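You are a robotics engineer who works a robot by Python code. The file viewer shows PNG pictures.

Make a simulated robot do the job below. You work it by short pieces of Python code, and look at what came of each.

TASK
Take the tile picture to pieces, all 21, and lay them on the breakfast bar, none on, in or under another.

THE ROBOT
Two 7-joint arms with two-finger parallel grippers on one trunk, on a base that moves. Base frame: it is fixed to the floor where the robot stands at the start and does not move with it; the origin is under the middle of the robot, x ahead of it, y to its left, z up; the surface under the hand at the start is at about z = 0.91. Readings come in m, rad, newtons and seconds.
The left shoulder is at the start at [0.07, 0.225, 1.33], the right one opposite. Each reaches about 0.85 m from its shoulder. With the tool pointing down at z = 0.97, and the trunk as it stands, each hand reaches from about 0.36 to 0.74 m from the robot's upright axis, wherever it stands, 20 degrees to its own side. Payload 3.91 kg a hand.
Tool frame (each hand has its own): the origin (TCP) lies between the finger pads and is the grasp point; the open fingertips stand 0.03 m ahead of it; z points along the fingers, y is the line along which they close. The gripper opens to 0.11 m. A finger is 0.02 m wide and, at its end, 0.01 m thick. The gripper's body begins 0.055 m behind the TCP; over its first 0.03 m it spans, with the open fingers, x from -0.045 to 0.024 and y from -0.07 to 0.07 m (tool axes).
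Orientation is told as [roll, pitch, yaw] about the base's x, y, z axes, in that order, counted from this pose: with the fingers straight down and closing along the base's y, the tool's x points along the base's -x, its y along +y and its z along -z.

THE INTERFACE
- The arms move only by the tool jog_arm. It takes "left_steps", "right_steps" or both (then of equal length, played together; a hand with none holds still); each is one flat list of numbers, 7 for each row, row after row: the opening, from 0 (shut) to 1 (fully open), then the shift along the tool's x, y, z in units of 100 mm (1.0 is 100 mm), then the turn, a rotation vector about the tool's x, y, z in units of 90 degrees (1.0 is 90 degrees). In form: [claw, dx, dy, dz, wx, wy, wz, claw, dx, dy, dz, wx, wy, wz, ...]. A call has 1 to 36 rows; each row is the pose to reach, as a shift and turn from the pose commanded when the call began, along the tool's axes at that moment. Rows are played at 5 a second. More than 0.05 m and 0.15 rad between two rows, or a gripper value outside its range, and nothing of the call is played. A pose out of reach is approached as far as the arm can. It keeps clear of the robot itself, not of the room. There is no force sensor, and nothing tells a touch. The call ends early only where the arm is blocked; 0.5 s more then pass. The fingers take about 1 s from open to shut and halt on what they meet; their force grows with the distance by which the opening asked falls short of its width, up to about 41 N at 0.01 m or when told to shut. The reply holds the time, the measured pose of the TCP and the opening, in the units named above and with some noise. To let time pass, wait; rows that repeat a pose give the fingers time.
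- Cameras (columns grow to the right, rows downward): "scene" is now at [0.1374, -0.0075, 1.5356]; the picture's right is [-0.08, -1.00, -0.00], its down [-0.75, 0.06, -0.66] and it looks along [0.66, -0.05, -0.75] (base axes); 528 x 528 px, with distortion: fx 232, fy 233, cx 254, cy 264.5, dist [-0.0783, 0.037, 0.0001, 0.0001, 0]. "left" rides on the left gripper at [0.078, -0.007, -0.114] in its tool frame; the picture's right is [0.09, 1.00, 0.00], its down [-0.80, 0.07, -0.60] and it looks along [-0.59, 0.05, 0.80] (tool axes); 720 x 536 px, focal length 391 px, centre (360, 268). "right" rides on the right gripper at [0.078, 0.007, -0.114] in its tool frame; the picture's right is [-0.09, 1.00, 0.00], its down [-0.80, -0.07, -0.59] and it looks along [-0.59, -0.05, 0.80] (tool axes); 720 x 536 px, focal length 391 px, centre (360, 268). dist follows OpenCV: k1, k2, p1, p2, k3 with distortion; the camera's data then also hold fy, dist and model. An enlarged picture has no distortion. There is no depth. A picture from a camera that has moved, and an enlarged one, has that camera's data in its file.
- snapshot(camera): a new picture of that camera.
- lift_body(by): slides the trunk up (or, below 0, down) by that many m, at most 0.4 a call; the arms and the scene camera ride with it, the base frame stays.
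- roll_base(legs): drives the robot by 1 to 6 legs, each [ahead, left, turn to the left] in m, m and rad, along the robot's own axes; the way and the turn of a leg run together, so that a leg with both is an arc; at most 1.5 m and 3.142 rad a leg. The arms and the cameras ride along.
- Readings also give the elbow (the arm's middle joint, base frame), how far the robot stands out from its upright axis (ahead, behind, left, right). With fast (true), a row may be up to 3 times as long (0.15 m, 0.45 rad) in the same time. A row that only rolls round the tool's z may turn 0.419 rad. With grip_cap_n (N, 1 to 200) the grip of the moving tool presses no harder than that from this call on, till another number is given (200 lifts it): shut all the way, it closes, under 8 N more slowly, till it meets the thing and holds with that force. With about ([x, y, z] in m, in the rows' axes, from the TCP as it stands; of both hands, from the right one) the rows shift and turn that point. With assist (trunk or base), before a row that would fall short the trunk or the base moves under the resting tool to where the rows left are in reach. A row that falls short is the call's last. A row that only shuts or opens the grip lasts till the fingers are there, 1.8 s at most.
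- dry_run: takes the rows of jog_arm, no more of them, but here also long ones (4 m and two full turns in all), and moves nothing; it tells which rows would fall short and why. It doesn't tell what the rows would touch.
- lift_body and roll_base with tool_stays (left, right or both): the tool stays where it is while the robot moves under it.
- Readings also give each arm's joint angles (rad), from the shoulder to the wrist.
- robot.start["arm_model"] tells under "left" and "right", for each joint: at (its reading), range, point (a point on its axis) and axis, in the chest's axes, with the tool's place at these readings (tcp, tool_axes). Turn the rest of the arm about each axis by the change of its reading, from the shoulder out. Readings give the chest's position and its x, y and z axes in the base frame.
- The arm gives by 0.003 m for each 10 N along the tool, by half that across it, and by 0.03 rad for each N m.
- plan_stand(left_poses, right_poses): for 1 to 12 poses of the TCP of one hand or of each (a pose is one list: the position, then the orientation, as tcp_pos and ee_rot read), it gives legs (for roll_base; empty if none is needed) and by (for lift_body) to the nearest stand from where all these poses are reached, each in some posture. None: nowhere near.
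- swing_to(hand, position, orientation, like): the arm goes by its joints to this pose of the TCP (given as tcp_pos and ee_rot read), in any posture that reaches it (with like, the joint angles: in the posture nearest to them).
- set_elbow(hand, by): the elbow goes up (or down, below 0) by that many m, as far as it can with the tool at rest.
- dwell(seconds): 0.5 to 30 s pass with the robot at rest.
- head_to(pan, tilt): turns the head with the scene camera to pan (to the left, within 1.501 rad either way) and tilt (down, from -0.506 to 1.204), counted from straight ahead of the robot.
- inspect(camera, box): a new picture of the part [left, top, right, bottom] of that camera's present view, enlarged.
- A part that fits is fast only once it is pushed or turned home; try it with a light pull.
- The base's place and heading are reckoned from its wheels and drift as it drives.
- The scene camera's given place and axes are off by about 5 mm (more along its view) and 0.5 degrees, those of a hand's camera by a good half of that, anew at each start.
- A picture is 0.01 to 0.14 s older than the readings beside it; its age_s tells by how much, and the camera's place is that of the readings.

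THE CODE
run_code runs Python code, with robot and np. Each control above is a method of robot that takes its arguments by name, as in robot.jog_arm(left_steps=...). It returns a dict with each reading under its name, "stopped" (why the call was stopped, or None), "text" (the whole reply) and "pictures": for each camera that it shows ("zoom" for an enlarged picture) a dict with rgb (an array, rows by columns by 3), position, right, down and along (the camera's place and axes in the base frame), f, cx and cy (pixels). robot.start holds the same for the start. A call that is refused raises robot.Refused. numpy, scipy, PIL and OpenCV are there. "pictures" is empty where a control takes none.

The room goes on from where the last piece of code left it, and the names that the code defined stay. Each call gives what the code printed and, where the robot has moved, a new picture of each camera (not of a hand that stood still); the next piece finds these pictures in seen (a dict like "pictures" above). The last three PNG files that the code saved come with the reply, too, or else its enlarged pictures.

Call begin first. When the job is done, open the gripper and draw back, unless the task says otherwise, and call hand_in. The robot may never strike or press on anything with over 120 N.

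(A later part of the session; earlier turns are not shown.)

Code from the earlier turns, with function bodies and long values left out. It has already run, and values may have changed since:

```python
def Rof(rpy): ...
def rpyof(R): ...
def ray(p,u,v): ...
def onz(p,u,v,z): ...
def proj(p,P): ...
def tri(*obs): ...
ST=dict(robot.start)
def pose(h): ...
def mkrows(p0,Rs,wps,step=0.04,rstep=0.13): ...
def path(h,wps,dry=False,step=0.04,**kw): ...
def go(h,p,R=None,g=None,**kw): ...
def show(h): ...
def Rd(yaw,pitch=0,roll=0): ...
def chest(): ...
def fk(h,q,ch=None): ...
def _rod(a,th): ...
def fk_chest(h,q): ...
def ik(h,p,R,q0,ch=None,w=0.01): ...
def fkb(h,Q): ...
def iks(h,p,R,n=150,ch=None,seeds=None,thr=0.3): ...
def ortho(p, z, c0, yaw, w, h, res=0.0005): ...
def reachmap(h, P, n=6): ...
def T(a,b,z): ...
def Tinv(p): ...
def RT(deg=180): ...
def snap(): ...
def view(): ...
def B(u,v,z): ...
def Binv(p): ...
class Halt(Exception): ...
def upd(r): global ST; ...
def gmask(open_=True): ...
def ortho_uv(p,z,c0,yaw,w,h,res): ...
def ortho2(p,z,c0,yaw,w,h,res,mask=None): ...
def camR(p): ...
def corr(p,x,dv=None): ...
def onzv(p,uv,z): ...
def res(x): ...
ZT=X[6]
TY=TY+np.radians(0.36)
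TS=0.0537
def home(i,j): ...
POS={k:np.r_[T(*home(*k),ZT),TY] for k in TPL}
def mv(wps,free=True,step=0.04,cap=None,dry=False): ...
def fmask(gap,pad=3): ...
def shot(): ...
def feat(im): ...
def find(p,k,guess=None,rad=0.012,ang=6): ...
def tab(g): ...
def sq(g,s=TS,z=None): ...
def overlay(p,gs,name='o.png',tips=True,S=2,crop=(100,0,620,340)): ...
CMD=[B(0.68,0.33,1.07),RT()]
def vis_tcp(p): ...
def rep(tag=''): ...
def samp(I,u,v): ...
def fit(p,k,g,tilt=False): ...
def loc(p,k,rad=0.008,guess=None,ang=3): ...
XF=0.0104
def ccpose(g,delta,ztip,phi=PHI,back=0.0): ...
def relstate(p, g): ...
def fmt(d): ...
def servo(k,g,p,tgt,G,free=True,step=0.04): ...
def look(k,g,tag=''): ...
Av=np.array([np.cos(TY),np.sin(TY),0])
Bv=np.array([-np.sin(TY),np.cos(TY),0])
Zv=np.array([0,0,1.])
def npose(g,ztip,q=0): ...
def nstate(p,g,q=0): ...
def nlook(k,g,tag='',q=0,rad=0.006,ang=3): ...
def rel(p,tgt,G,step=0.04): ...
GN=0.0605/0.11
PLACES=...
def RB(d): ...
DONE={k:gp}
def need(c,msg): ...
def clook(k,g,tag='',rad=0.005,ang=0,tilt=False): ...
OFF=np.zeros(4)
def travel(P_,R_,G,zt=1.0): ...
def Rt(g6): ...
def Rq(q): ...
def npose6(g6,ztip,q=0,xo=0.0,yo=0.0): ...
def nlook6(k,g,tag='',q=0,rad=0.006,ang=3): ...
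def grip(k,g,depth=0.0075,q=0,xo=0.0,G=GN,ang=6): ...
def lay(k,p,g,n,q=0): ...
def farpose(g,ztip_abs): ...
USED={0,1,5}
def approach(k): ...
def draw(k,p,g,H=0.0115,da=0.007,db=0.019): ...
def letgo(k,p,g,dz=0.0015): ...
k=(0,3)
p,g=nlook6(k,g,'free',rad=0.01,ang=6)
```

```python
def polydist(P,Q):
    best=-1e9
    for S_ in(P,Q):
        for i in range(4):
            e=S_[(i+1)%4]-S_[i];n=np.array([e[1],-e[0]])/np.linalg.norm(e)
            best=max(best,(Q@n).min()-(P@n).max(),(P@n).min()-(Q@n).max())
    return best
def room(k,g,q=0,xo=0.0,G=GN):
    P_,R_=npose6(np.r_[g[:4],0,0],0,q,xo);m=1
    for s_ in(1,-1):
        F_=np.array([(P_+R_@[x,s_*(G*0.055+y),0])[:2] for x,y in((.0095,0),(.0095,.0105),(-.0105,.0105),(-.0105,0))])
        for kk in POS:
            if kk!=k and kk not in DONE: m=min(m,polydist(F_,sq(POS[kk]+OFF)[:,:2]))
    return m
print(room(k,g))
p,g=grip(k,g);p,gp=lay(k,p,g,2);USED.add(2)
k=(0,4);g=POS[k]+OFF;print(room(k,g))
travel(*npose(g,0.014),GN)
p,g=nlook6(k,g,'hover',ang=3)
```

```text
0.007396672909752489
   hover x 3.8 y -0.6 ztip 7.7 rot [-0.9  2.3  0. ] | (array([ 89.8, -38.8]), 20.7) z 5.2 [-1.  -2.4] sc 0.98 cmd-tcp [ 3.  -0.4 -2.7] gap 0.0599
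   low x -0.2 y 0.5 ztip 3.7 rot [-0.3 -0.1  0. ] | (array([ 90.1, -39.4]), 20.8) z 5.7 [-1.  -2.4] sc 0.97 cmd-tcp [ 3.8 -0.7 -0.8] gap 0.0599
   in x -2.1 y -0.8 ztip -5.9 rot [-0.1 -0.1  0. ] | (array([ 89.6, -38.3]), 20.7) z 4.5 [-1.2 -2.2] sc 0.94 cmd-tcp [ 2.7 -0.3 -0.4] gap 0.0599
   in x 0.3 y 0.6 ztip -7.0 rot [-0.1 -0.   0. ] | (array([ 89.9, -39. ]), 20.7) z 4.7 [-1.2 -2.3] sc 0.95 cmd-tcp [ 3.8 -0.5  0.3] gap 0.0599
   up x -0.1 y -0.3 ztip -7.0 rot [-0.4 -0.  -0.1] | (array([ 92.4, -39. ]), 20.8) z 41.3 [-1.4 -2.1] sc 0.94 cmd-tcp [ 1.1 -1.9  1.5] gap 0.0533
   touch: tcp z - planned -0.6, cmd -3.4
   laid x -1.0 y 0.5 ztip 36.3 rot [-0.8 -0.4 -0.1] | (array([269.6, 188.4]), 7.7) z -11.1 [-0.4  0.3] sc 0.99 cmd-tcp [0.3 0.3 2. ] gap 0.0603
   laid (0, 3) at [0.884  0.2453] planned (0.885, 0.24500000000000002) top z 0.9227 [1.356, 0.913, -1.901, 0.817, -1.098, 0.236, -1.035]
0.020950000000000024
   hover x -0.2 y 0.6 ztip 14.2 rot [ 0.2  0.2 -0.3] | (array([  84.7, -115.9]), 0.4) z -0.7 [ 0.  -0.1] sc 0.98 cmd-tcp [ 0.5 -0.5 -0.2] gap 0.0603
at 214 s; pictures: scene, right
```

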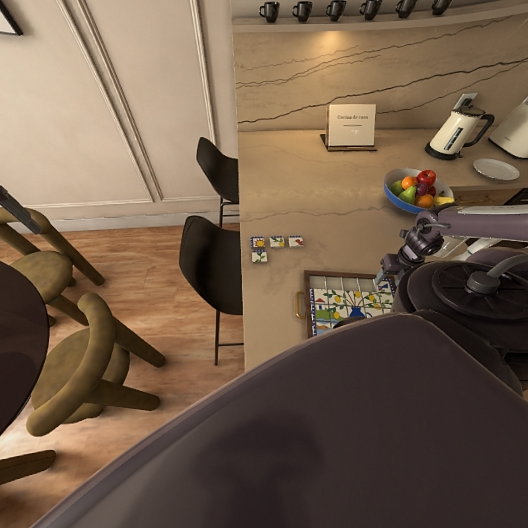

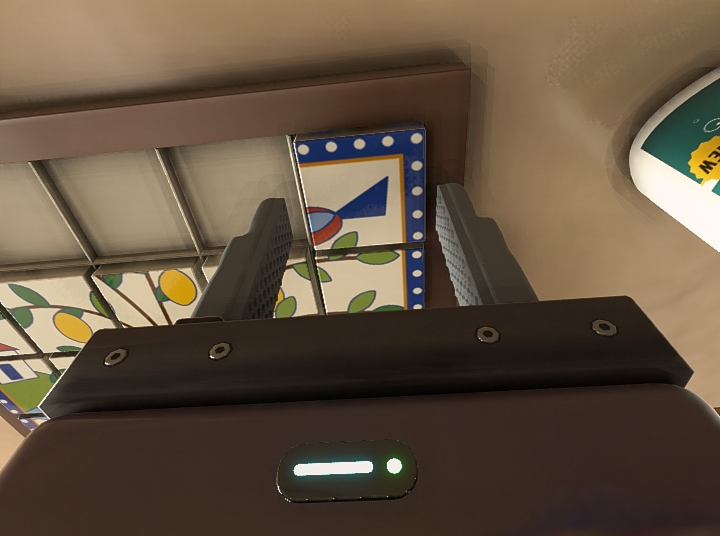

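```python
p,g=grip(k,g,depth=0.0046,ang=3);p,gp=lay(k,p,g,3);USED.add(3)
```

```text
hover x -0.2 y 0.6 ztip 14.2 rot [ 0.2  0.2 -0.3] | (array([  84.7, -115.9]), 0.4) z -0.7 [ 0.  -0.1] sc 0.98 cmd-tcp [ 0.5 -0.5 -0.2] gap 0.0603
   low x -0.8 y -1.4 ztip 3.4 rot [-0.7 -0.1  0.1] | (array([  83.8, -116. ]), 0.5) z -1.9 [-0.3  0. ] sc 0.95 cmd-tcp [ 1.4 -2.3 -0.4] gap 0.0603
   in x -0.5 y 0.8 ztip -4.5 rot [ 0.3 -0.3  0.1] | (array([  83.8, -115.3]), 0.5) z -2.7 [-0.6  0.2] sc 0.92 cmd-tcp [ 1.9 -0.5 -1.1] gap 0.0604
   up x -0.5 y -0.5 ztip -4.6 rot [ 0.2  0.  -0.1] | (array([  83.9, -116.9]), 0.7) z 36.2 [-0.6  0. ] sc 0.90 cmd-tcp [ 1.7 -2.9  2.2] gap 0.0531
   touch: tcp z - planned -1.1, cmd -3.6
   laid x -0.5 y -1.2 ztip 39.1 rot [ 0.1 -0.1  0.1] | (array([279.1, 113. ]), 7.8) z -11.7 [0.  0.2] sc 0.99 cmd-tcp [ 0.8 -1.1  1.6] gap 0.0602
   laid (0, 4) at [0.8834 0.1694] planned (0.885, 0.17000000000000004) top z 0.9221 [1.346, 1.007, -1.929, 0.761, -1.087, 0.295, -1.171]
at 226 s; pictures: scene, right
```

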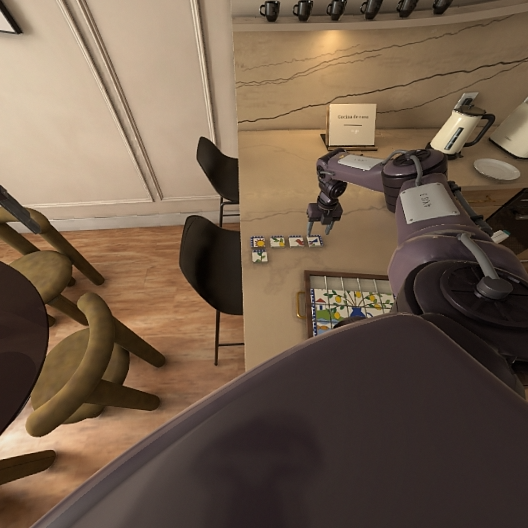

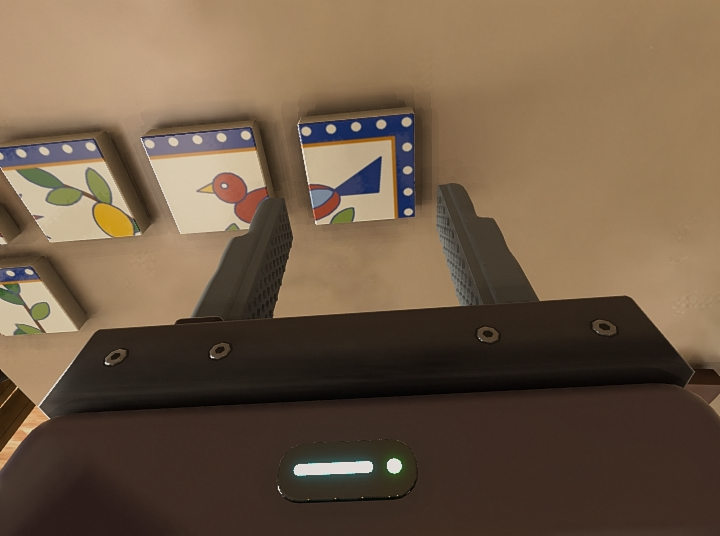

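```python
PHI=np.radians(29)
def ccpose(g,delta,ztip,back=0.0):
    phi=PHI
    A=np.array([np.cos(g[3]),np.sin(g[3]),0]);Bv=np.array([-np.sin(g[3]),np.cos(g[3]),0]);h=TS/2
    K=g[:3]+h*A-h*Bv;gv=-np.sin(phi)*A+np.cos(phi)*Bv;d=-np.cos(phi)*A-np.sin(phi)*Bv
    s=(TS+delta*np.sin(phi))/np.cos(phi)
    return K+(delta-XF-back)*d+s/2*gv+[0,0,0.03+ztip],Rd(g[3]+np.pi+phi),s
def approach(k,dep):
    g=POS[k]+OFF;P_,R_,s=ccpose(g,0.002,0.012,back=0.003);G=(s+0.008)/0.11;G2=(s+0.0035)/0.11
    travel(P_,R_,G)
    p,g=clook(k,g,'hover',rad=0.008,ang=3,tilt=True)
    need(p['score']>0.8 and abs(g[2]-ZT)<0.0035 and np.abs(p['tilt']).max()<0.04,'tile not found or not seated')
    rel(p,ccpose(g,0.002,0.002,back=0.003),G);p,g=clook(k,g,'low')
    for _ in range(2):
        st=p['st']
        if st['ov']<0.6 and min(st['cr'],st['cl'])>2: break
        rel(p,ccpose(g,0.002,0.002,back=0.003),G);p,g=clook(k,g,'low')
    OFF[:2]=g[:2]-POS[k][:2]
    rel(p,ccpose(g,0.002,-dep,back=0.0025),G2,0.004);p,g=clook(k,g,'down')
    need(p['st']['zr']<-1.5,'not down')
    for _ in range(3):
        rel(p,ccpose(g,0.0022,-dep),G2,0.004);p,g=clook(k,g,'fwd')
        st=p['st']
        if st['ov']>1.35 and st['zr']<-dep+0.0+(-dep*1000+1.2) and abs(st['cr']-st['cl'])<3: break
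    need(p['st']['ov']>1.2 and p['st']['zr']<-3.0,'no overlap')
    p['s']=s
    return p,g
def draw(k,p,g,H=0.011,da=0.010,db=0.021,Hend=0.007):
    mv([(CMD[0],CMD[1],0.0)],free=False,cap=12)
    need(abs(ST['right_finger_gap']-p['s'])<0.003,'catch gap %s'%ST['right_finger_gap'])
    R_=CMD[1];ex=float((CMD[0]-p['tcp'])@R_[:,0]);back=np.clip(0.001-ex,0.0005,0.003)
    P0=CMD[0]+back*R_[:,0];g0=g.copy()
    mv([(P0,R_,0.0),(P0+H*Zv+0.001*Av,R_,0.0,0.004),(P0+H*Zv+0.006*Av+0.003*Bv,R_,0.0,0.004),(P0+H*Zv+da*Av+db*Bv,R_,0.0,0.005),(P0+Hend*Zv+da*Av+db*Bv,R_,0.0,0.004)],free=False)
    gap=ST['right_finger_gap'];need(gap>0.051,'slipped out, gap %s'%gap)
    dy=max(0,PHI-np.arccos(min(1,(TS+0.0003)/gap))-0.03)
    g=g.copy();g[:3]+=(da-0.025*dy)*Av+(db-0.025*dy)*Bv+0.005*Zv;g[3]+=dy
    p,g=clook(k,g,'drawn',rad=0.01,ang=9,tilt=True)
    need(p['score']>0.75 and (g[:3]-g0[:3])@Bv>0.011,'not drawn')
    return p,g
def special(k,n,dep,Hend):
    print('TILE',k)
    p,g=approach(k,dep);p,g=draw(k,p,g,Hend=Hend);overlay(p,[g],'a.png');letgo(k,p,g)
    p,g=nlook6(k,g,'free',rad=0.01,ang=6);overlay(p,[g],'b.png')
    rm=room(k,g);print('   room %.1f'%(rm*1000));need(rm>0.002,'no room')
    p,g=grip(k,g,depth=0.007);p,gp=lay(k,p,g,n);USED.add(n)
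special((1,0),4,0.0043,0.008)
```

```text
TILE (1, 0)
   hover ov -1.6 cr 6.8 cl 3.6 zr 13.6 zl 13.4 | (array([ 25.6, 116. ]), 1.3) z -1.4 [0.2 0.1] sc 0.97 cmd-tcp [ 0.7 -0.4 -0.2] gap 0.0703
   low ov -0.6 cr 3.0 cl 6.3 zr 0.9 zl 1.2 | (array([ 26.5, 115.5]), 1.3) z -1.5 [] sc 0.94 cmd-tcp [ 0.7 -0.5 -1.2] gap 0.0703
   down ov -0.2 cr 1.9 cl 3.5 zr -4.3 zl -4.3 | (array([ 26.7, 114.8]), 1.4) z -0.5 [] sc 0.93 cmd-tcp [ 1.  -1.  -0.2] gap 0.0666
   fwd ov 2.5 cr 1.5 cl 2.4 zr -4.4 zl -4.4 | (array([ 26. , 116.5]), 1.3) z -0.2 [] sc 0.93 cmd-tcp [ 1.   1.3 -0. ] gap 0.0666
   drawn ov 1.9 cr -0.4 cl 0.5 zr -3.8 zl -3.7 | (array([ 37.1, 136.8]), 1.2) z 7.2 [-0.1  1. ] sc 0.91 cmd-tcp [ 0.3 -0.1 -0. ] gap 0.0626
   free x -0.6 y 0.6 ztip 13.3 rot [ 4.3 -0.2  0. ] | (array([ 36.2, 136.5]), 1.1) z 6.0 [4.6 0.3] sc 0.96 cmd-tcp [0.3 0.1 0.5] gap 0.0646
   room 10.6
   hover x -0.6 y 0.6 ztip 13.3 rot [ 4.3 -0.2  0.1] | (array([ 36.2, 136.5]), 1.1) z 5.9 [4.6 0.3] sc 0.96 cmd-tcp [0.3 0.1 0.5] gap 0.0646
   low x -0.8 y 0.6 ztip 2.2 rot [-0.3 -0.3 -0. ] | (array([ 35.4, 136.3]), 1.3) z 4.4 [4.3 0.5] sc 0.94 cmd-tcp [ 1.2  0.5 -1.4] gap 0.0616
   in x -0.7 y -0.7 ztip -7.0 rot [ 0.2 -0.  -0.1] | (array([ 36.1, 136.7]), 1.3) z 4.6 [4.2 0.5] sc 0.91 cmd-tcp [ 0.7  0.3 -1.3] gap 0.062
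   up x -0.4 y 0.3 ztip -7.0 rot [ 0.1  0.2 -0. ] | (array([ 36.7, 134.7]), 1.4) z 40.1 [4.2 0.3] sc 0.92 cmd-tcp [ 0.7 -0.5 -0.6] gap 0.0536
   touch: tcp z - planned -0.3, cmd -1.9
   laid x 3.7 y -0.4 ztip 37.5 rot [ 0.4 -0.1  0.2] | (array([288.2,  37.9]), 7.8) z -12.8 [0.3 0.3] sc 0.98 cmd-tcp [ 3.7 -2.4 -0.4] gap 0.0601
   laid (1, 0) at [0.8824 0.0937] planned (0.885, 0.09500000000000003) top z 0.9210 [1.299, 1.031, -2.007, 0.613, -1.028, 0.436, -1.288]
at 251 s; pictures: scene, right, a.png, b.png
```

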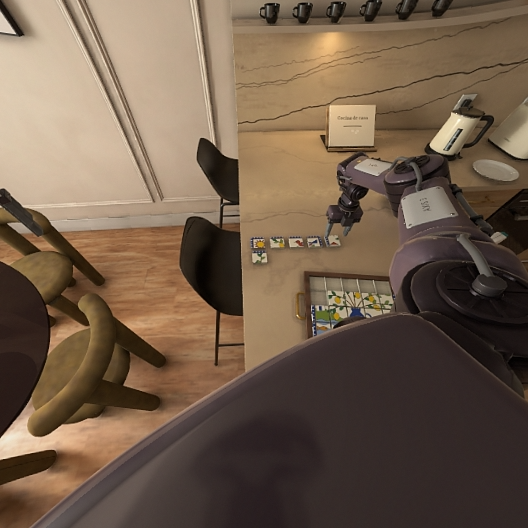

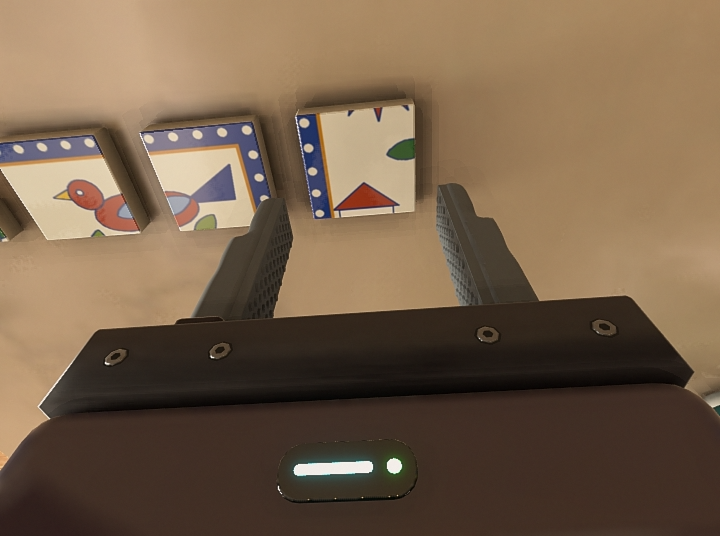

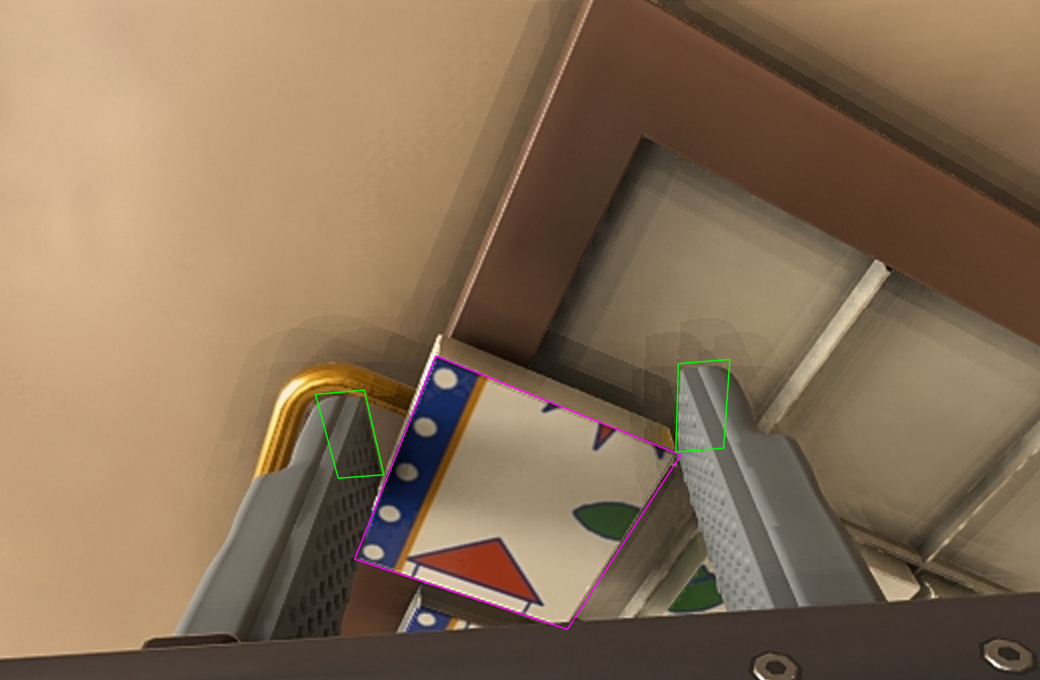

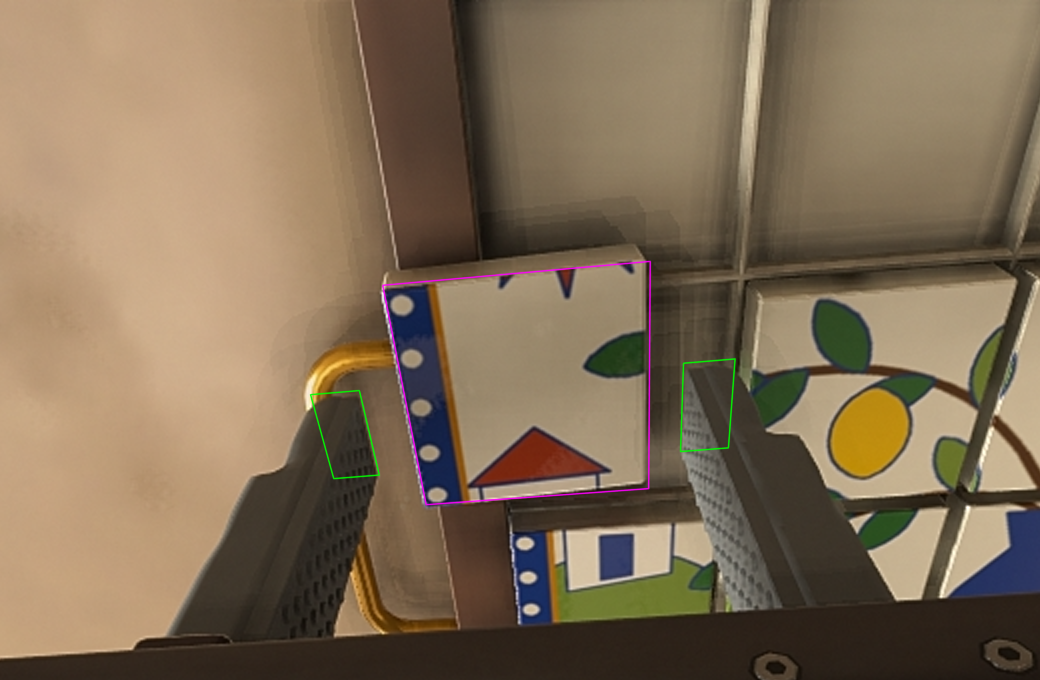

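```python
special((1,1),6,0.006,0.0055)
special((1,2),7,0.006,0.0055)
```

```text
TILE (1, 1)
   hover ov 0.0 cr 1.6 cl 7.7 zr 14.3 zl 14.5 | (array([25.8, 58.6]), 0.6) z -1.4 [-0.5  0.9] sc 0.99 cmd-tcp [0.6 2.4 0.6] gap 0.0702
   low ov -3.1 cr 3.0 cl 7.4 zr 2.1 zl 2.1 | (array([25.9, 57.9]), 0.6) z -0.3 [] sc 0.97 cmd-tcp [-0.9  2.5  1.9] gap 0.0702
   down ov -0.3 cr 3.9 cl 1.1 zr -6.9 zl -6.8 | (array([25.8, 57.9]), 0.6) z -1.8 [] sc 0.96 cmd-tcp [-0.6  0.7 -0.5] gap 0.0664
   fwd ov 2.0 cr 3.3 cl 1.2 zr -6.6 zl -6.9 | (array([26.3, 57.6]), 0.6) z -1.3 [] sc 0.96 cmd-tcp [-1.3 -0.9 -0.8] gap 0.0668
   drawn ov 1.3 cr -0.2 cl 0.6 zr -5.6 zl -5.8 | (array([35.3, 79. ]), 0.8) z 3.4 [-0.4  0.9] sc 0.96 cmd-tcp [ 1.1  1.2 -0.6] gap 0.0623
   free x 1.6 y -1.3 ztip 10.2 rot [-0.2 -0.  -0. ] | (array([37. , 80.1]), 0.9) z 4.1 [-0.2 -0. ] sc 0.98 cmd-tcp [-0.1 -0.6 -0.9] gap 0.0611
   room 11.9
   hover x 1.6 y -1.3 ztip 10.1 rot [-0.2  0.  -0. ] | (array([37. , 80.1]), 0.9) z 4.1 [-0.2 -0. ] sc 0.99 cmd-tcp [-0.1 -0.6 -0.9] gap 0.0611
   low x -1.4 y 1.1 ztip 4.1 rot [ 0.4 -0.   0.2] | (array([37.1, 80.3]), 0.7) z 2.1 [0.2 0.2] sc 0.97 cmd-tcp [-0.8  0.6 -1.2] gap 0.0611
   in x -1.9 y -0.6 ztip -7.3 rot [ 0.3 -0.3  0.2] | (array([35.2, 80.4]), 0.7) z 3.1 [0.3 0.5] sc 0.94 cmd-tcp [ 0.2  0.2 -0.6] gap 0.0611
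   up x -1.1 y 0.1 ztip -7.0 rot [-0.6 -0.7 -0.1] | (array([35.5, 79.6]), 0.7) z 36.8 [-0.2  0.9] sc 0.95 cmd-tcp [ 0.6 -0.1 -1.3] gap 0.0535
   touch: tcp z - planned -0.8, cmd -1.3
   laid x 0.6 y 0.1 ztip 36.2 rot [-0.2 -0.9  0.1] | (array([195.8, 254.2]), 7.5) z -11.4 [0.3 0.2] sc 0.98 cmd-tcp [ 0.9  0.3 -0. ] gap 0.0603
   laid (1, 1) at [0.8197 0.3204] planned (0.817, 0.32) top z 0.9224 [1.347, 1.005, -1.815, 1.251, -1.105, 0.014, -0.752]
TILE (1, 2)
   hover ov 0.5 cr 2.9 cl 5.9 zr 14.8 zl 14.6 | (array([26.6,  0.5]), 0.9) z -1.2 [-0.1 -0.1] sc 0.99 cmd-tcp [0.5 0.9 1. ] gap 0.0701
   low ov -1.5 cr 4.9 cl 4.7 zr 1.5 zl 1.6 | (array([26.9,  1.6]), 0.8) z -1.0 [] sc 0.97 cmd-tcp [-0.9  0.6  0.6] gap 0.0701
   down ov -1.0 cr 1.8 cl 4.0 zr -7.4 zl -7.4 | (array([27.1,  0.7]), 0.8) z -1.3 [] sc 0.96 cmd-tcp [-1.2 -0.2 -1. ] gap 0.0666
   fwd ov 2.5 cr 2.5 cl 1.2 zr -7.1 zl -7.2 | (array([26.4,  1.5]), 0.8) z -0.3 [] sc 0.96 cmd-tcp [-0.4  0.6 -1.1] gap 0.0667
   drawn ov 2.2 cr -0.2 cl -0.1 zr -7.5 zl -7.3 | (array([38. , 22.3]), 0.5) z 6.0 [ 0.1 -0.2] sc 0.95 cmd-tcp [-0.6  0.  -0.7] gap 0.0627
   free x -0.3 y -1.2 ztip 12.5 rot [-0.2 -0.2 -0.1] | (array([38.2, 20.1]), 0.6) z 3.5 [-0.1 -0.1] sc 0.97 cmd-tcp [-0.2 -3.1 -1.5] gap 0.0617
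   room 8.2
   hover x -0.3 y -1.2 ztip 12.5 rot [-0.2 -0.2 -0.1] | (array([38.2, 20.1]), 0.6) z 3.4 [-0.1 -0. ] sc 0.98 cmd-tcp [-0.2 -3.1 -1.5] gap 0.0617
   low x -0.9 y -0.2 ztip 3.3 rot [ 0.3 -0.1  0.3] | (array([37.4, 21.1]), 0.6) z 3.7 [-0.1  0.1] sc 0.95 cmd-tcp [ 0.5 -2.1 -0.5] gap 0.0612
   in x -0.6 y 0.2 ztip -6.5 rot [-0.3 -0.2 -0.1] | (array([36.8, 21.9]), 0.6) z 3.6 [-0.1  0.4] sc 0.92 cmd-tcp [ 1.4 -1.2  0. ] gap 0.0612
   up x -1.1 y -0.0 ztip -6.3 rot [-0.3 -0.1 -0.1] | (array([37.9, 21.5]), 0.5) z 37.8 [-0.   0.5] sc 0.92 cmd-tcp [ 0.3 -1.7 -0.5] gap 0.0534
   touch: tcp z - planned 0.7, cmd -1.2
   laid x 0.5 y -0.0 ztip 36.9 rot [-0.  -0.4 -0.2] | (array([202.9, 177.7]), 7.8) z -10.7 [0.1 0.1] sc 0.97 cmd-tcp [ 1.9 -1.3  0.3] gap 0.0604
   laid (1, 2) at [0.8165 0.2437] planned (0.817, 0.24500000000000002) top z 0.9231 [1.297, 1.166, -1.765, 1.274, -1.105, 0.019, -0.895]
at 299 s; pictures: scene, right, a.png, b.png
```

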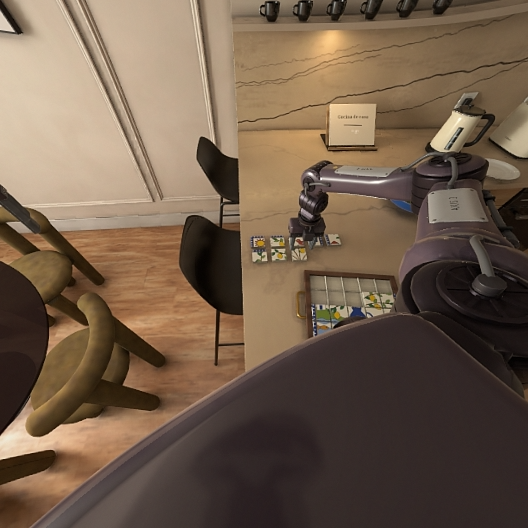

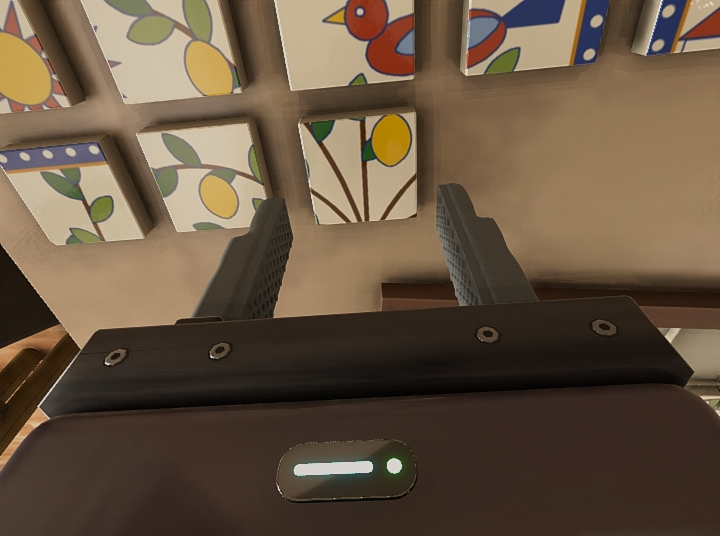

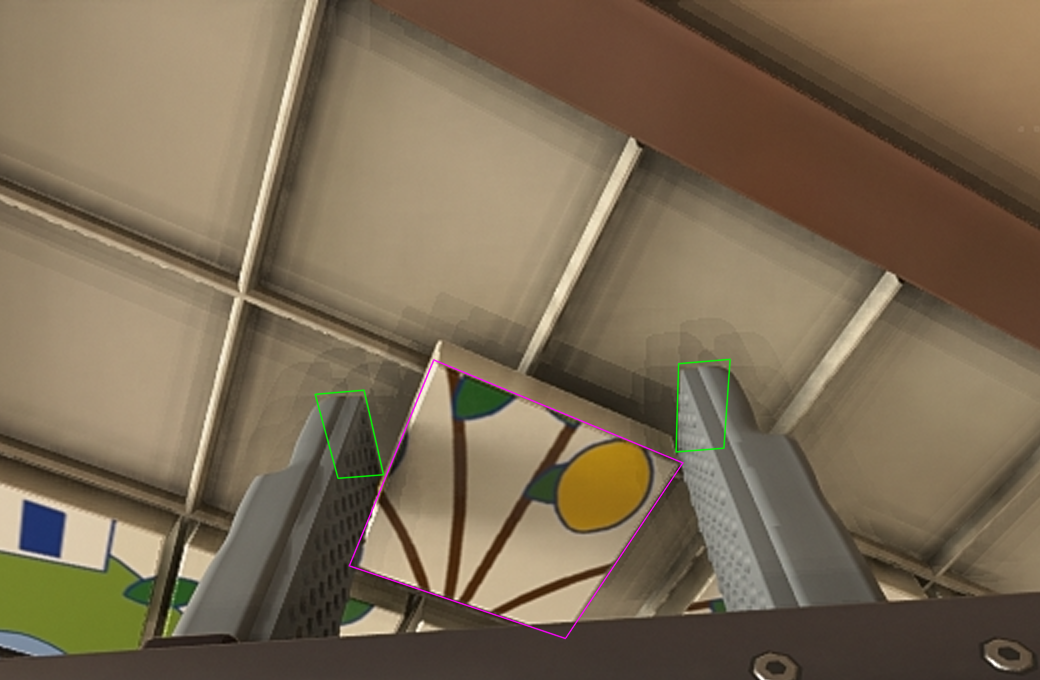

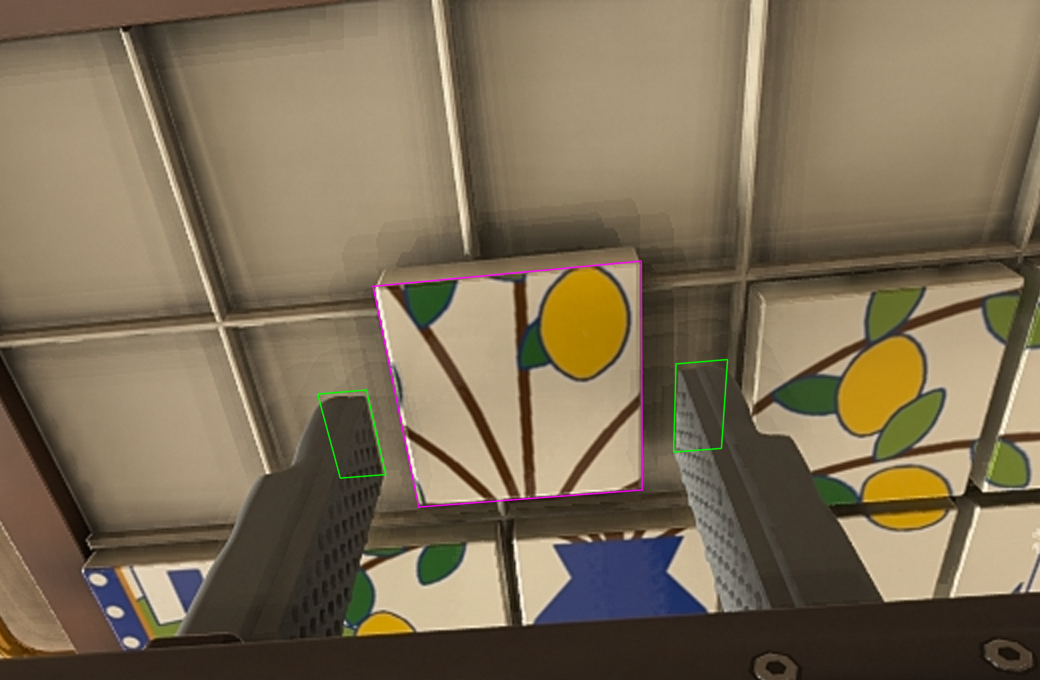

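```python
def plain(k,n,q=0,depth=0.0046):
    print('TILE',k)
    g=POS[k]+OFF;need(room(k,g,q)>0.003,'no room')
    travel(*npose(g,0.014,q),GN)
    p,g=grip(k,g,depth=depth,q=q,ang=3);p,gp=lay(k,p,g,n,q);USED.add(n)
special((1,3),8,0.006,0.005)
plain((1,4),9)
```

```text
TILE (1, 3)
   hover ov -2.9 cr 2.1 cl 8.8 zr 11.4 zl 11.5 | (array([ 28. , -58.7]), 0.6) z -0.6 [-0.1  0.1] sc 0.98 cmd-tcp [-1.3 -1.1 -0.8] gap 0.0704
   low ov -0.5 cr 4.3 cl 5.0 zr 1.9 zl 1.9 | (array([ 27. , -57.9]), 0.7) z -1.8 [] sc 0.96 cmd-tcp [-0.4 -0.4 -2.2] gap 0.0704
   down ov -0.5 cr 1.3 cl 3.7 zr -5.5 zl -5.3 | (array([ 27.5, -58.2]), 0.8) z -1.3 [] sc 0.96 cmd-tcp [-0.8 -0.5 -1. ] gap 0.066
   fwd ov 2.1 cr 1.3 cl 2.2 zr -5.3 zl -5.2 | (array([ 26.2, -57.6]), 0.7) z -0.5 [] sc 0.96 cmd-tcp [-0.2  1.   0.5] gap 0.066
   drawn ov 2.0 cr -0.1 cl -0.3 zr -4.9 zl -5.2 | (array([ 36. , -36.8]), 0.7) z 2.2 [ 0.8 -0.7] sc 0.93 cmd-tcp [ 1.4  0.6 -1.5] gap 0.0622
   free x 1.0 y -1.7 ztip 11.2 rot [ 0.2 -0.2 -0.1] | (array([ 36.4, -36.7]), 0.9) z 3.8 [0.1 0.1] sc 0.96 cmd-tcp [ 0.6 -1.3  0.6] gap 0.0612
   room 10.8
   hover x 1.0 y -1.7 ztip 11.1 rot [ 0.3 -0.2 -0.1] | (array([ 36.4, -36.8]), 0.9) z 3.8 [0.1 0. ] sc 0.97 cmd-tcp [ 0.6 -1.3  0.6] gap 0.0612
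   low x -1.8 y 1.1 ztip 1.8 rot [-0.1  0.2 -0. ] | (array([ 35.7, -36.4]), 0.9) z 3.0 [ 0.1 -0. ] sc 0.92 cmd-tcp [ 0.2  0.  -0.9] gap 0.0612
   in x -1.0 y 0.1 ztip -6.0 rot [-0.4 -0.5 -0. ] | (array([ 35.2, -37.2]), 0.9) z 3.4 [0.1 0.5] sc 0.90 cmd-tcp [ 0.7 -0.9  0.5] gap 0.0612
   up x -0.1 y -0.2 ztip -6.3 rot [ 0.4 -0.  -0. ] | (array([ 36.2, -36.2]), 0.9) z 38.3 [0.3 0.2] sc 0.89 cmd-tcp [ 1.  -0.1  0.4] gap 0.0531
   touch: tcp z - planned -0.1, cmd -1.8
   laid x 0.6 y -0.3 ztip 37.9 rot [ 0.  -0.1  0. ] | (array([214.2, 103.2]), 7.8) z -11.5 [-0.1  0.2] sc 0.97 cmd-tcp [ 0.6 -1.4  0.8] gap 0.0608
   laid (1, 3) at [0.8177 0.1683] planned (0.817, 0.17000000000000004) top z 0.9223 [1.288, 1.271, -1.798, 1.216, -1.072, 0.086, -1.045]
TILE (1, 4)
   hover x 2.1 y -1.6 ztip 16.2 rot [-0.4 -0.1 -0.2] | (array([  26. , -115.7]), 0.5) z -1.0 [-0.3  0.1] sc 0.98 cmd-tcp [ 2.6 -1.6  0.9] gap 0.0608
   low x -1.0 y 1.3 ztip 1.6 rot [ 0.  -0.1 -0.3] | (array([  25.6, -116. ]), 0.6) z -0.3 [-0.4  0.3] sc 0.93 cmd-tcp [ 2.9 -0.5  0.7] gap 0.0608
   in x -1.6 y -0.2 ztip -4.9 rot [ 0.1 -0.1  0.2] | (array([  26.1, -116.1]), 0.5) z -0.8 [-0.2  0.3] sc 0.91 cmd-tcp [ 1.7 -0.8 -0. ] gap 0.0608
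   up x -1.3 y -0.5 ztip -5.1 rot [0.1 0.1 0.2] | (array([  26.1, -115.3]), 0.5) z 33.2 [-0.4 -0. ] sc 0.88 cmd-tcp [ 1.9 -0.2 -0.9] gap 0.0531
   touch: tcp z - planned 0.7, cmd -3.2
   laid x -0.9 y 0.7 ztip 36.7 rot [-0.2 -0.1  0.3] | (array([223.6,  29.5]), 7.6) z -11.7 [-0.1  0.2] sc 0.98 cmd-tcp [ 0.7  0.  -0. ] gap 0.0605
   laid (1, 4) at [0.8173 0.094 ] planned (0.817, 0.09500000000000003) top z 0.9221 [1.22, 1.332, -1.777, 1.086, -1.04, 0.173, -1.213]
at 336 s; pictures: scene, right, a.png, b.png
```

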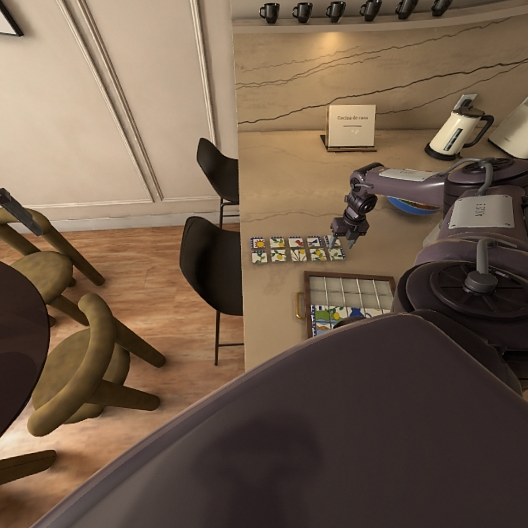

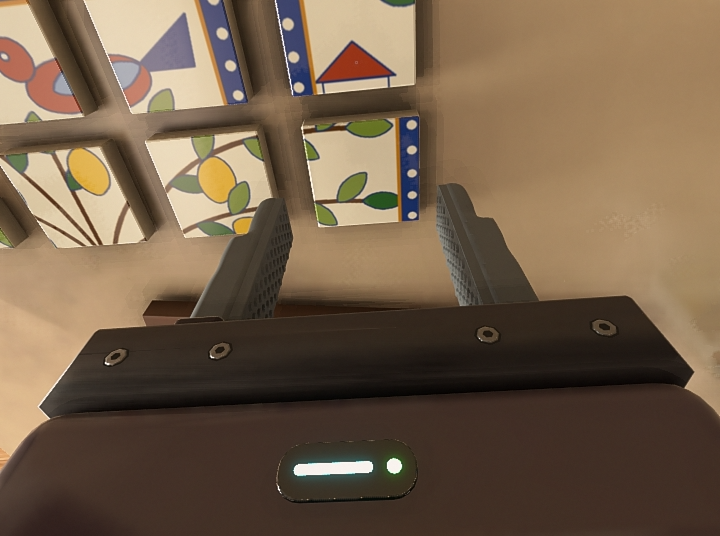

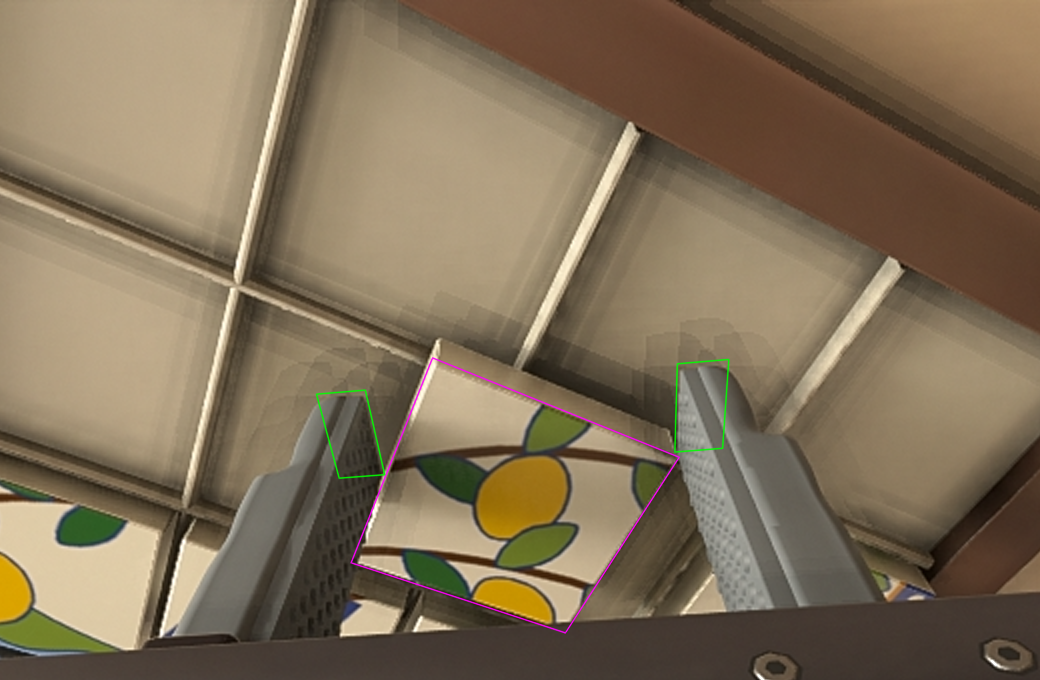

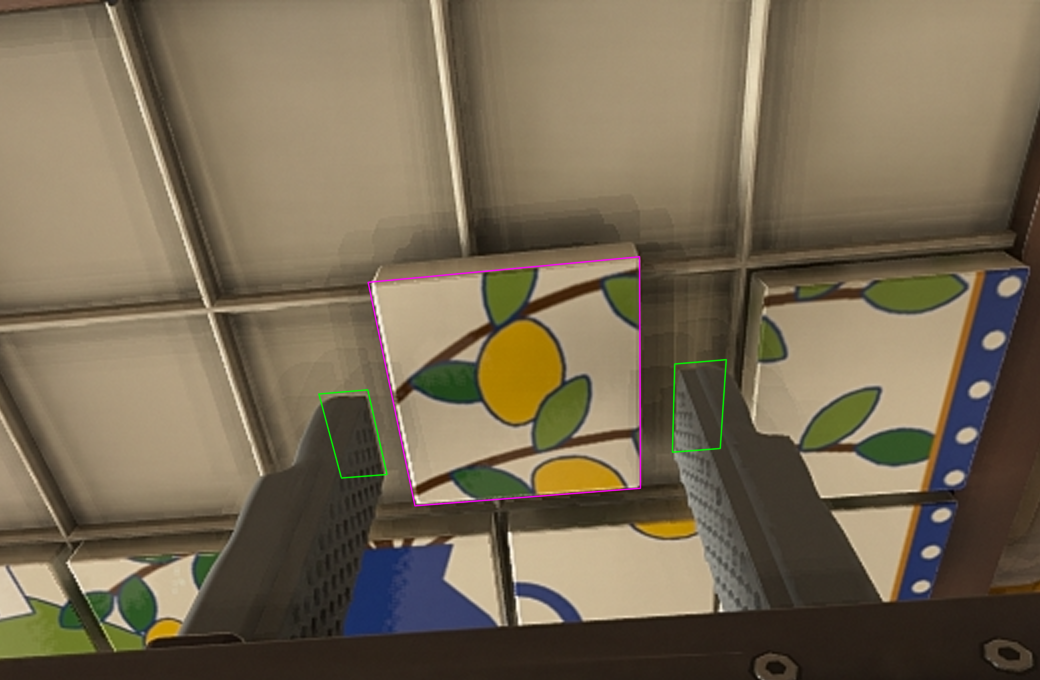

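```python
for n in(10,11):
    u,v,d=PLACES[n];o=iks('right',B(u,v,0.945),RB(d),seeds=[ST['right_joint angles']])[0]
    _,_,pts,_=fk('right',o[0]);bt=np.array([0.562,-0.361,1.19])
    print(o[0].round(2),round(o[1],2),min(np.linalg.norm(pts[3]+(pts[5]-pts[3])*t-bt) for t in np.linspace(0,1,20)))
special((2,0),10,0.0043,0.0075)
special((2,1),11,0.006,0.005)
```

```text
[ 1.04  1.22 -1.83  0.74 -0.88  0.39 -1.33] 0.58 0.27502389410503564
[ 0.98  1.11 -2.12  0.41 -0.67  0.76 -1.26] 0.37 0.2343214872646592
TILE (2, 0)
   hover ov -1.0 cr 5.0 cl 4.6 zr 12.8 zl 12.6 | (array([-31.2, 115.6]), 0.4) z 0.2 [ 0.2 -0. ] sc 0.90 cmd-tcp [-0.   0.4  0.8] gap 0.0702
   low ov -2.1 cr 3.8 cl 6.2 zr 1.5 zl 1.7 | (array([-32.5, 116.4]), 0.5) z 0.5 [] sc 0.89 cmd-tcp [-0.5  1.7  0.7] gap 0.0702
   down ov 1.4 cr 1.8 cl 2.3 zr -4.0 zl -3.8 | (array([-31.6, 115.9]), 0.5) z -0.9 [] sc 0.88 cmd-tcp [ 0.8  0.7 -0.3] gap 0.0662
   fwd ov 1.9 cr 1.8 cl 2.0 zr -3.8 zl -3.8 | (array([-32.6, 117.1]), 0.4) z -0.7 [] sc 0.88 cmd-tcp [0.8 2.3 0.4] gap 0.0662
   drawn ov 1.1 cr -0.6 cl 0.4 zr -3.1 zl -3.3 | (array([-23.5, 136.3]), 4.3) z 5.1 [ 0.4 -0.5] sc 0.83 cmd-tcp [-0.2  1.1 -0.7] gap 0.0596
   free x 0.0 y 1.7 ztip 11.2 rot [4.2 0.2 0.2] | (array([-23.1, 134.7]), 4.2) z 5.7 [ 4.3 -0.2] sc 0.83 cmd-tcp [ 0.   0.  -0.3] gap 0.0618
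   room 7.4
   hover x 0.0 y 1.7 ztip 11.2 rot [4.2 0.2 0.2] | (array([-23.1, 134.7]), 4.2) z 5.7 [ 4.3 -0.2] sc 0.83 cmd-tcp [ 0.   0.  -0.3] gap 0.0618
   low x -0.6 y 0.3 ztip 2.1 rot [-0.   0.1  0.1] | (array([-23.9, 133.7]), 4.2) z 6.0 [ 4.2 -0.1] sc 0.79 cmd-tcp [ 1.1 -0.6 -0.3] gap 0.0652
   in x -0.7 y -0.1 ztip -6.4 rot [-0.2 -0.2  0.1] | (array([-23.6, 134.1]), 4.4) z 5.2 [ 4.  -0.1] sc 0.77 cmd-tcp [ 1.  -0.4 -0.5] gap 0.0652
   up x -0.4 y 0.4 ztip -6.2 rot [-0.2 -0.3 -0. ] | (array([-24.8, 134.3]), 4.3) z 40.3 [3.9 0.1] sc 0.78 cmd-tcp [ 1.8  0.5 -0. ] gap 0.0535
   touch: tcp z - planned -0.1, cmd 0.2
   laid x -0.5 y 0.9 ztip 38.5 rot [-0.2 -0.3  0.2] | (array([234. , -42.8]), 7.5) z -12.4 [-0. -0.] sc 0.92 cmd-tcp [-0.1  0.5 -1.2] gap 0.0605
   laid (2, 0) at [0.818  0.0209] planned (0.817, 0.020000000000000018) top z 0.9213 [1.1, 1.374, -1.667, 0.923, -1.045, 0.251, -1.398]
TILE (2, 1)
   hover ov 0.8 cr 5.1 cl 3.8 zr 13.4 zl 13.3 | (array([-30.6,  57.2]), 0.4) z -1.5 [-0.2  0.3] sc 0.98 cmd-tcp [ 0.7 -2.7 -0.2] gap 0.0704
   low ov -2.2 cr 3.9 cl 6.1 zr 1.3 zl 1.5 | (array([-32.3,  58.1]), 0.5) z -1.2 [] sc 0.96 cmd-tcp [ 0.5 -1.1 -0.5] gap 0.0704
   down ov -0.9 cr 0.3 cl 4.9 zr -7.0 zl -7.1 | (array([-30.9,  57.6]), 0.4) z -0.6 [] sc 0.95 cmd-tcp [-0.6 -0.5 -1. ] gap 0.0663
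   fwd ov 2.1 cr 1.7 cl 2.2 zr -6.0 zl -6.0 | (array([-31.8,  56.7]), 0.4) z -1.0 [] sc 0.95 cmd-tcp [ 0.3 -0.7 -1.3] gap 0.0663
   drawn ov 2.2 cr -0.5 cl 0.3 zr -5.4 zl -5.4 | (array([-21.9,  79.4]), 0.3) z 3.4 [0.1 0.1] sc 0.94 cmd-tcp [ 0.7  1.  -1.4] gap 0.0624
   free x 1.3 y -1.4 ztip 11.6 rot [-0.1 -0.2  0.1] | (array([-21.8,  79.8]), 0.2) z 3.9 [0.1 0.4] sc 0.97 cmd-tcp [ 0.8 -0.9  0.3] gap 0.0613
   room 11.5
   hover x 1.3 y -1.4 ztip 11.6 rot [-0.1 -0.2  0.1] | (array([-21.8,  79.8]), 0.2) z 3.9 [0.  0.4] sc 0.97 cmd-tcp [ 0.8 -0.9  0.3] gap 0.0613
   low x -2.5 y 0.9 ztip 4.1 rot [ 0.2 -0.3  0.2] | (array([-22.1,  79.1]), 0.2) z 2.8 [0.3 0.6] sc 0.94 cmd-tcp [-0.4 -0.8  0.9] gap 0.0613
   in x 1.4 y -0.0 ztip -7.9 rot [-0.1 -0.1 -0.4] | (array([-22.4,  80.4]), 0.3) z 3.6 [-0.1  0.5] sc 0.91 cmd-tcp [2.3 0.6 0.7] gap 0.0613
   up x 1.0 y 0.1 ztip -8.0 rot [-0.1  0.1 -0.3] | (array([-21.2,  80.3]), 0.2) z 39.0 [0.  0.5] sc 0.91 cmd-tcp [0.9 0.4 1. ] gap 0.0533
   touch: tcp z - planned -1.1, cmd -1.0
   laid x 2.9 y -0.8 ztip 36.1 rot [-0.3  0.3 -0.3] | (array([ 246.6, -117.7]), 7.8) z -12.0 [-0.3 -0.3] sc 0.98 cmd-tcp [-0.1  0.3 -0.3] gap 0.0603
   laid (2, 1) at [ 0.8205 -0.055 ] planned (0.817, -0.05499999999999994) top z 0.9218 [1.068, 1.262, -1.756, 0.52, -1.061, 0.478, -1.62]
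at 384 s; pictures: scene, right, a.png, b.png
```

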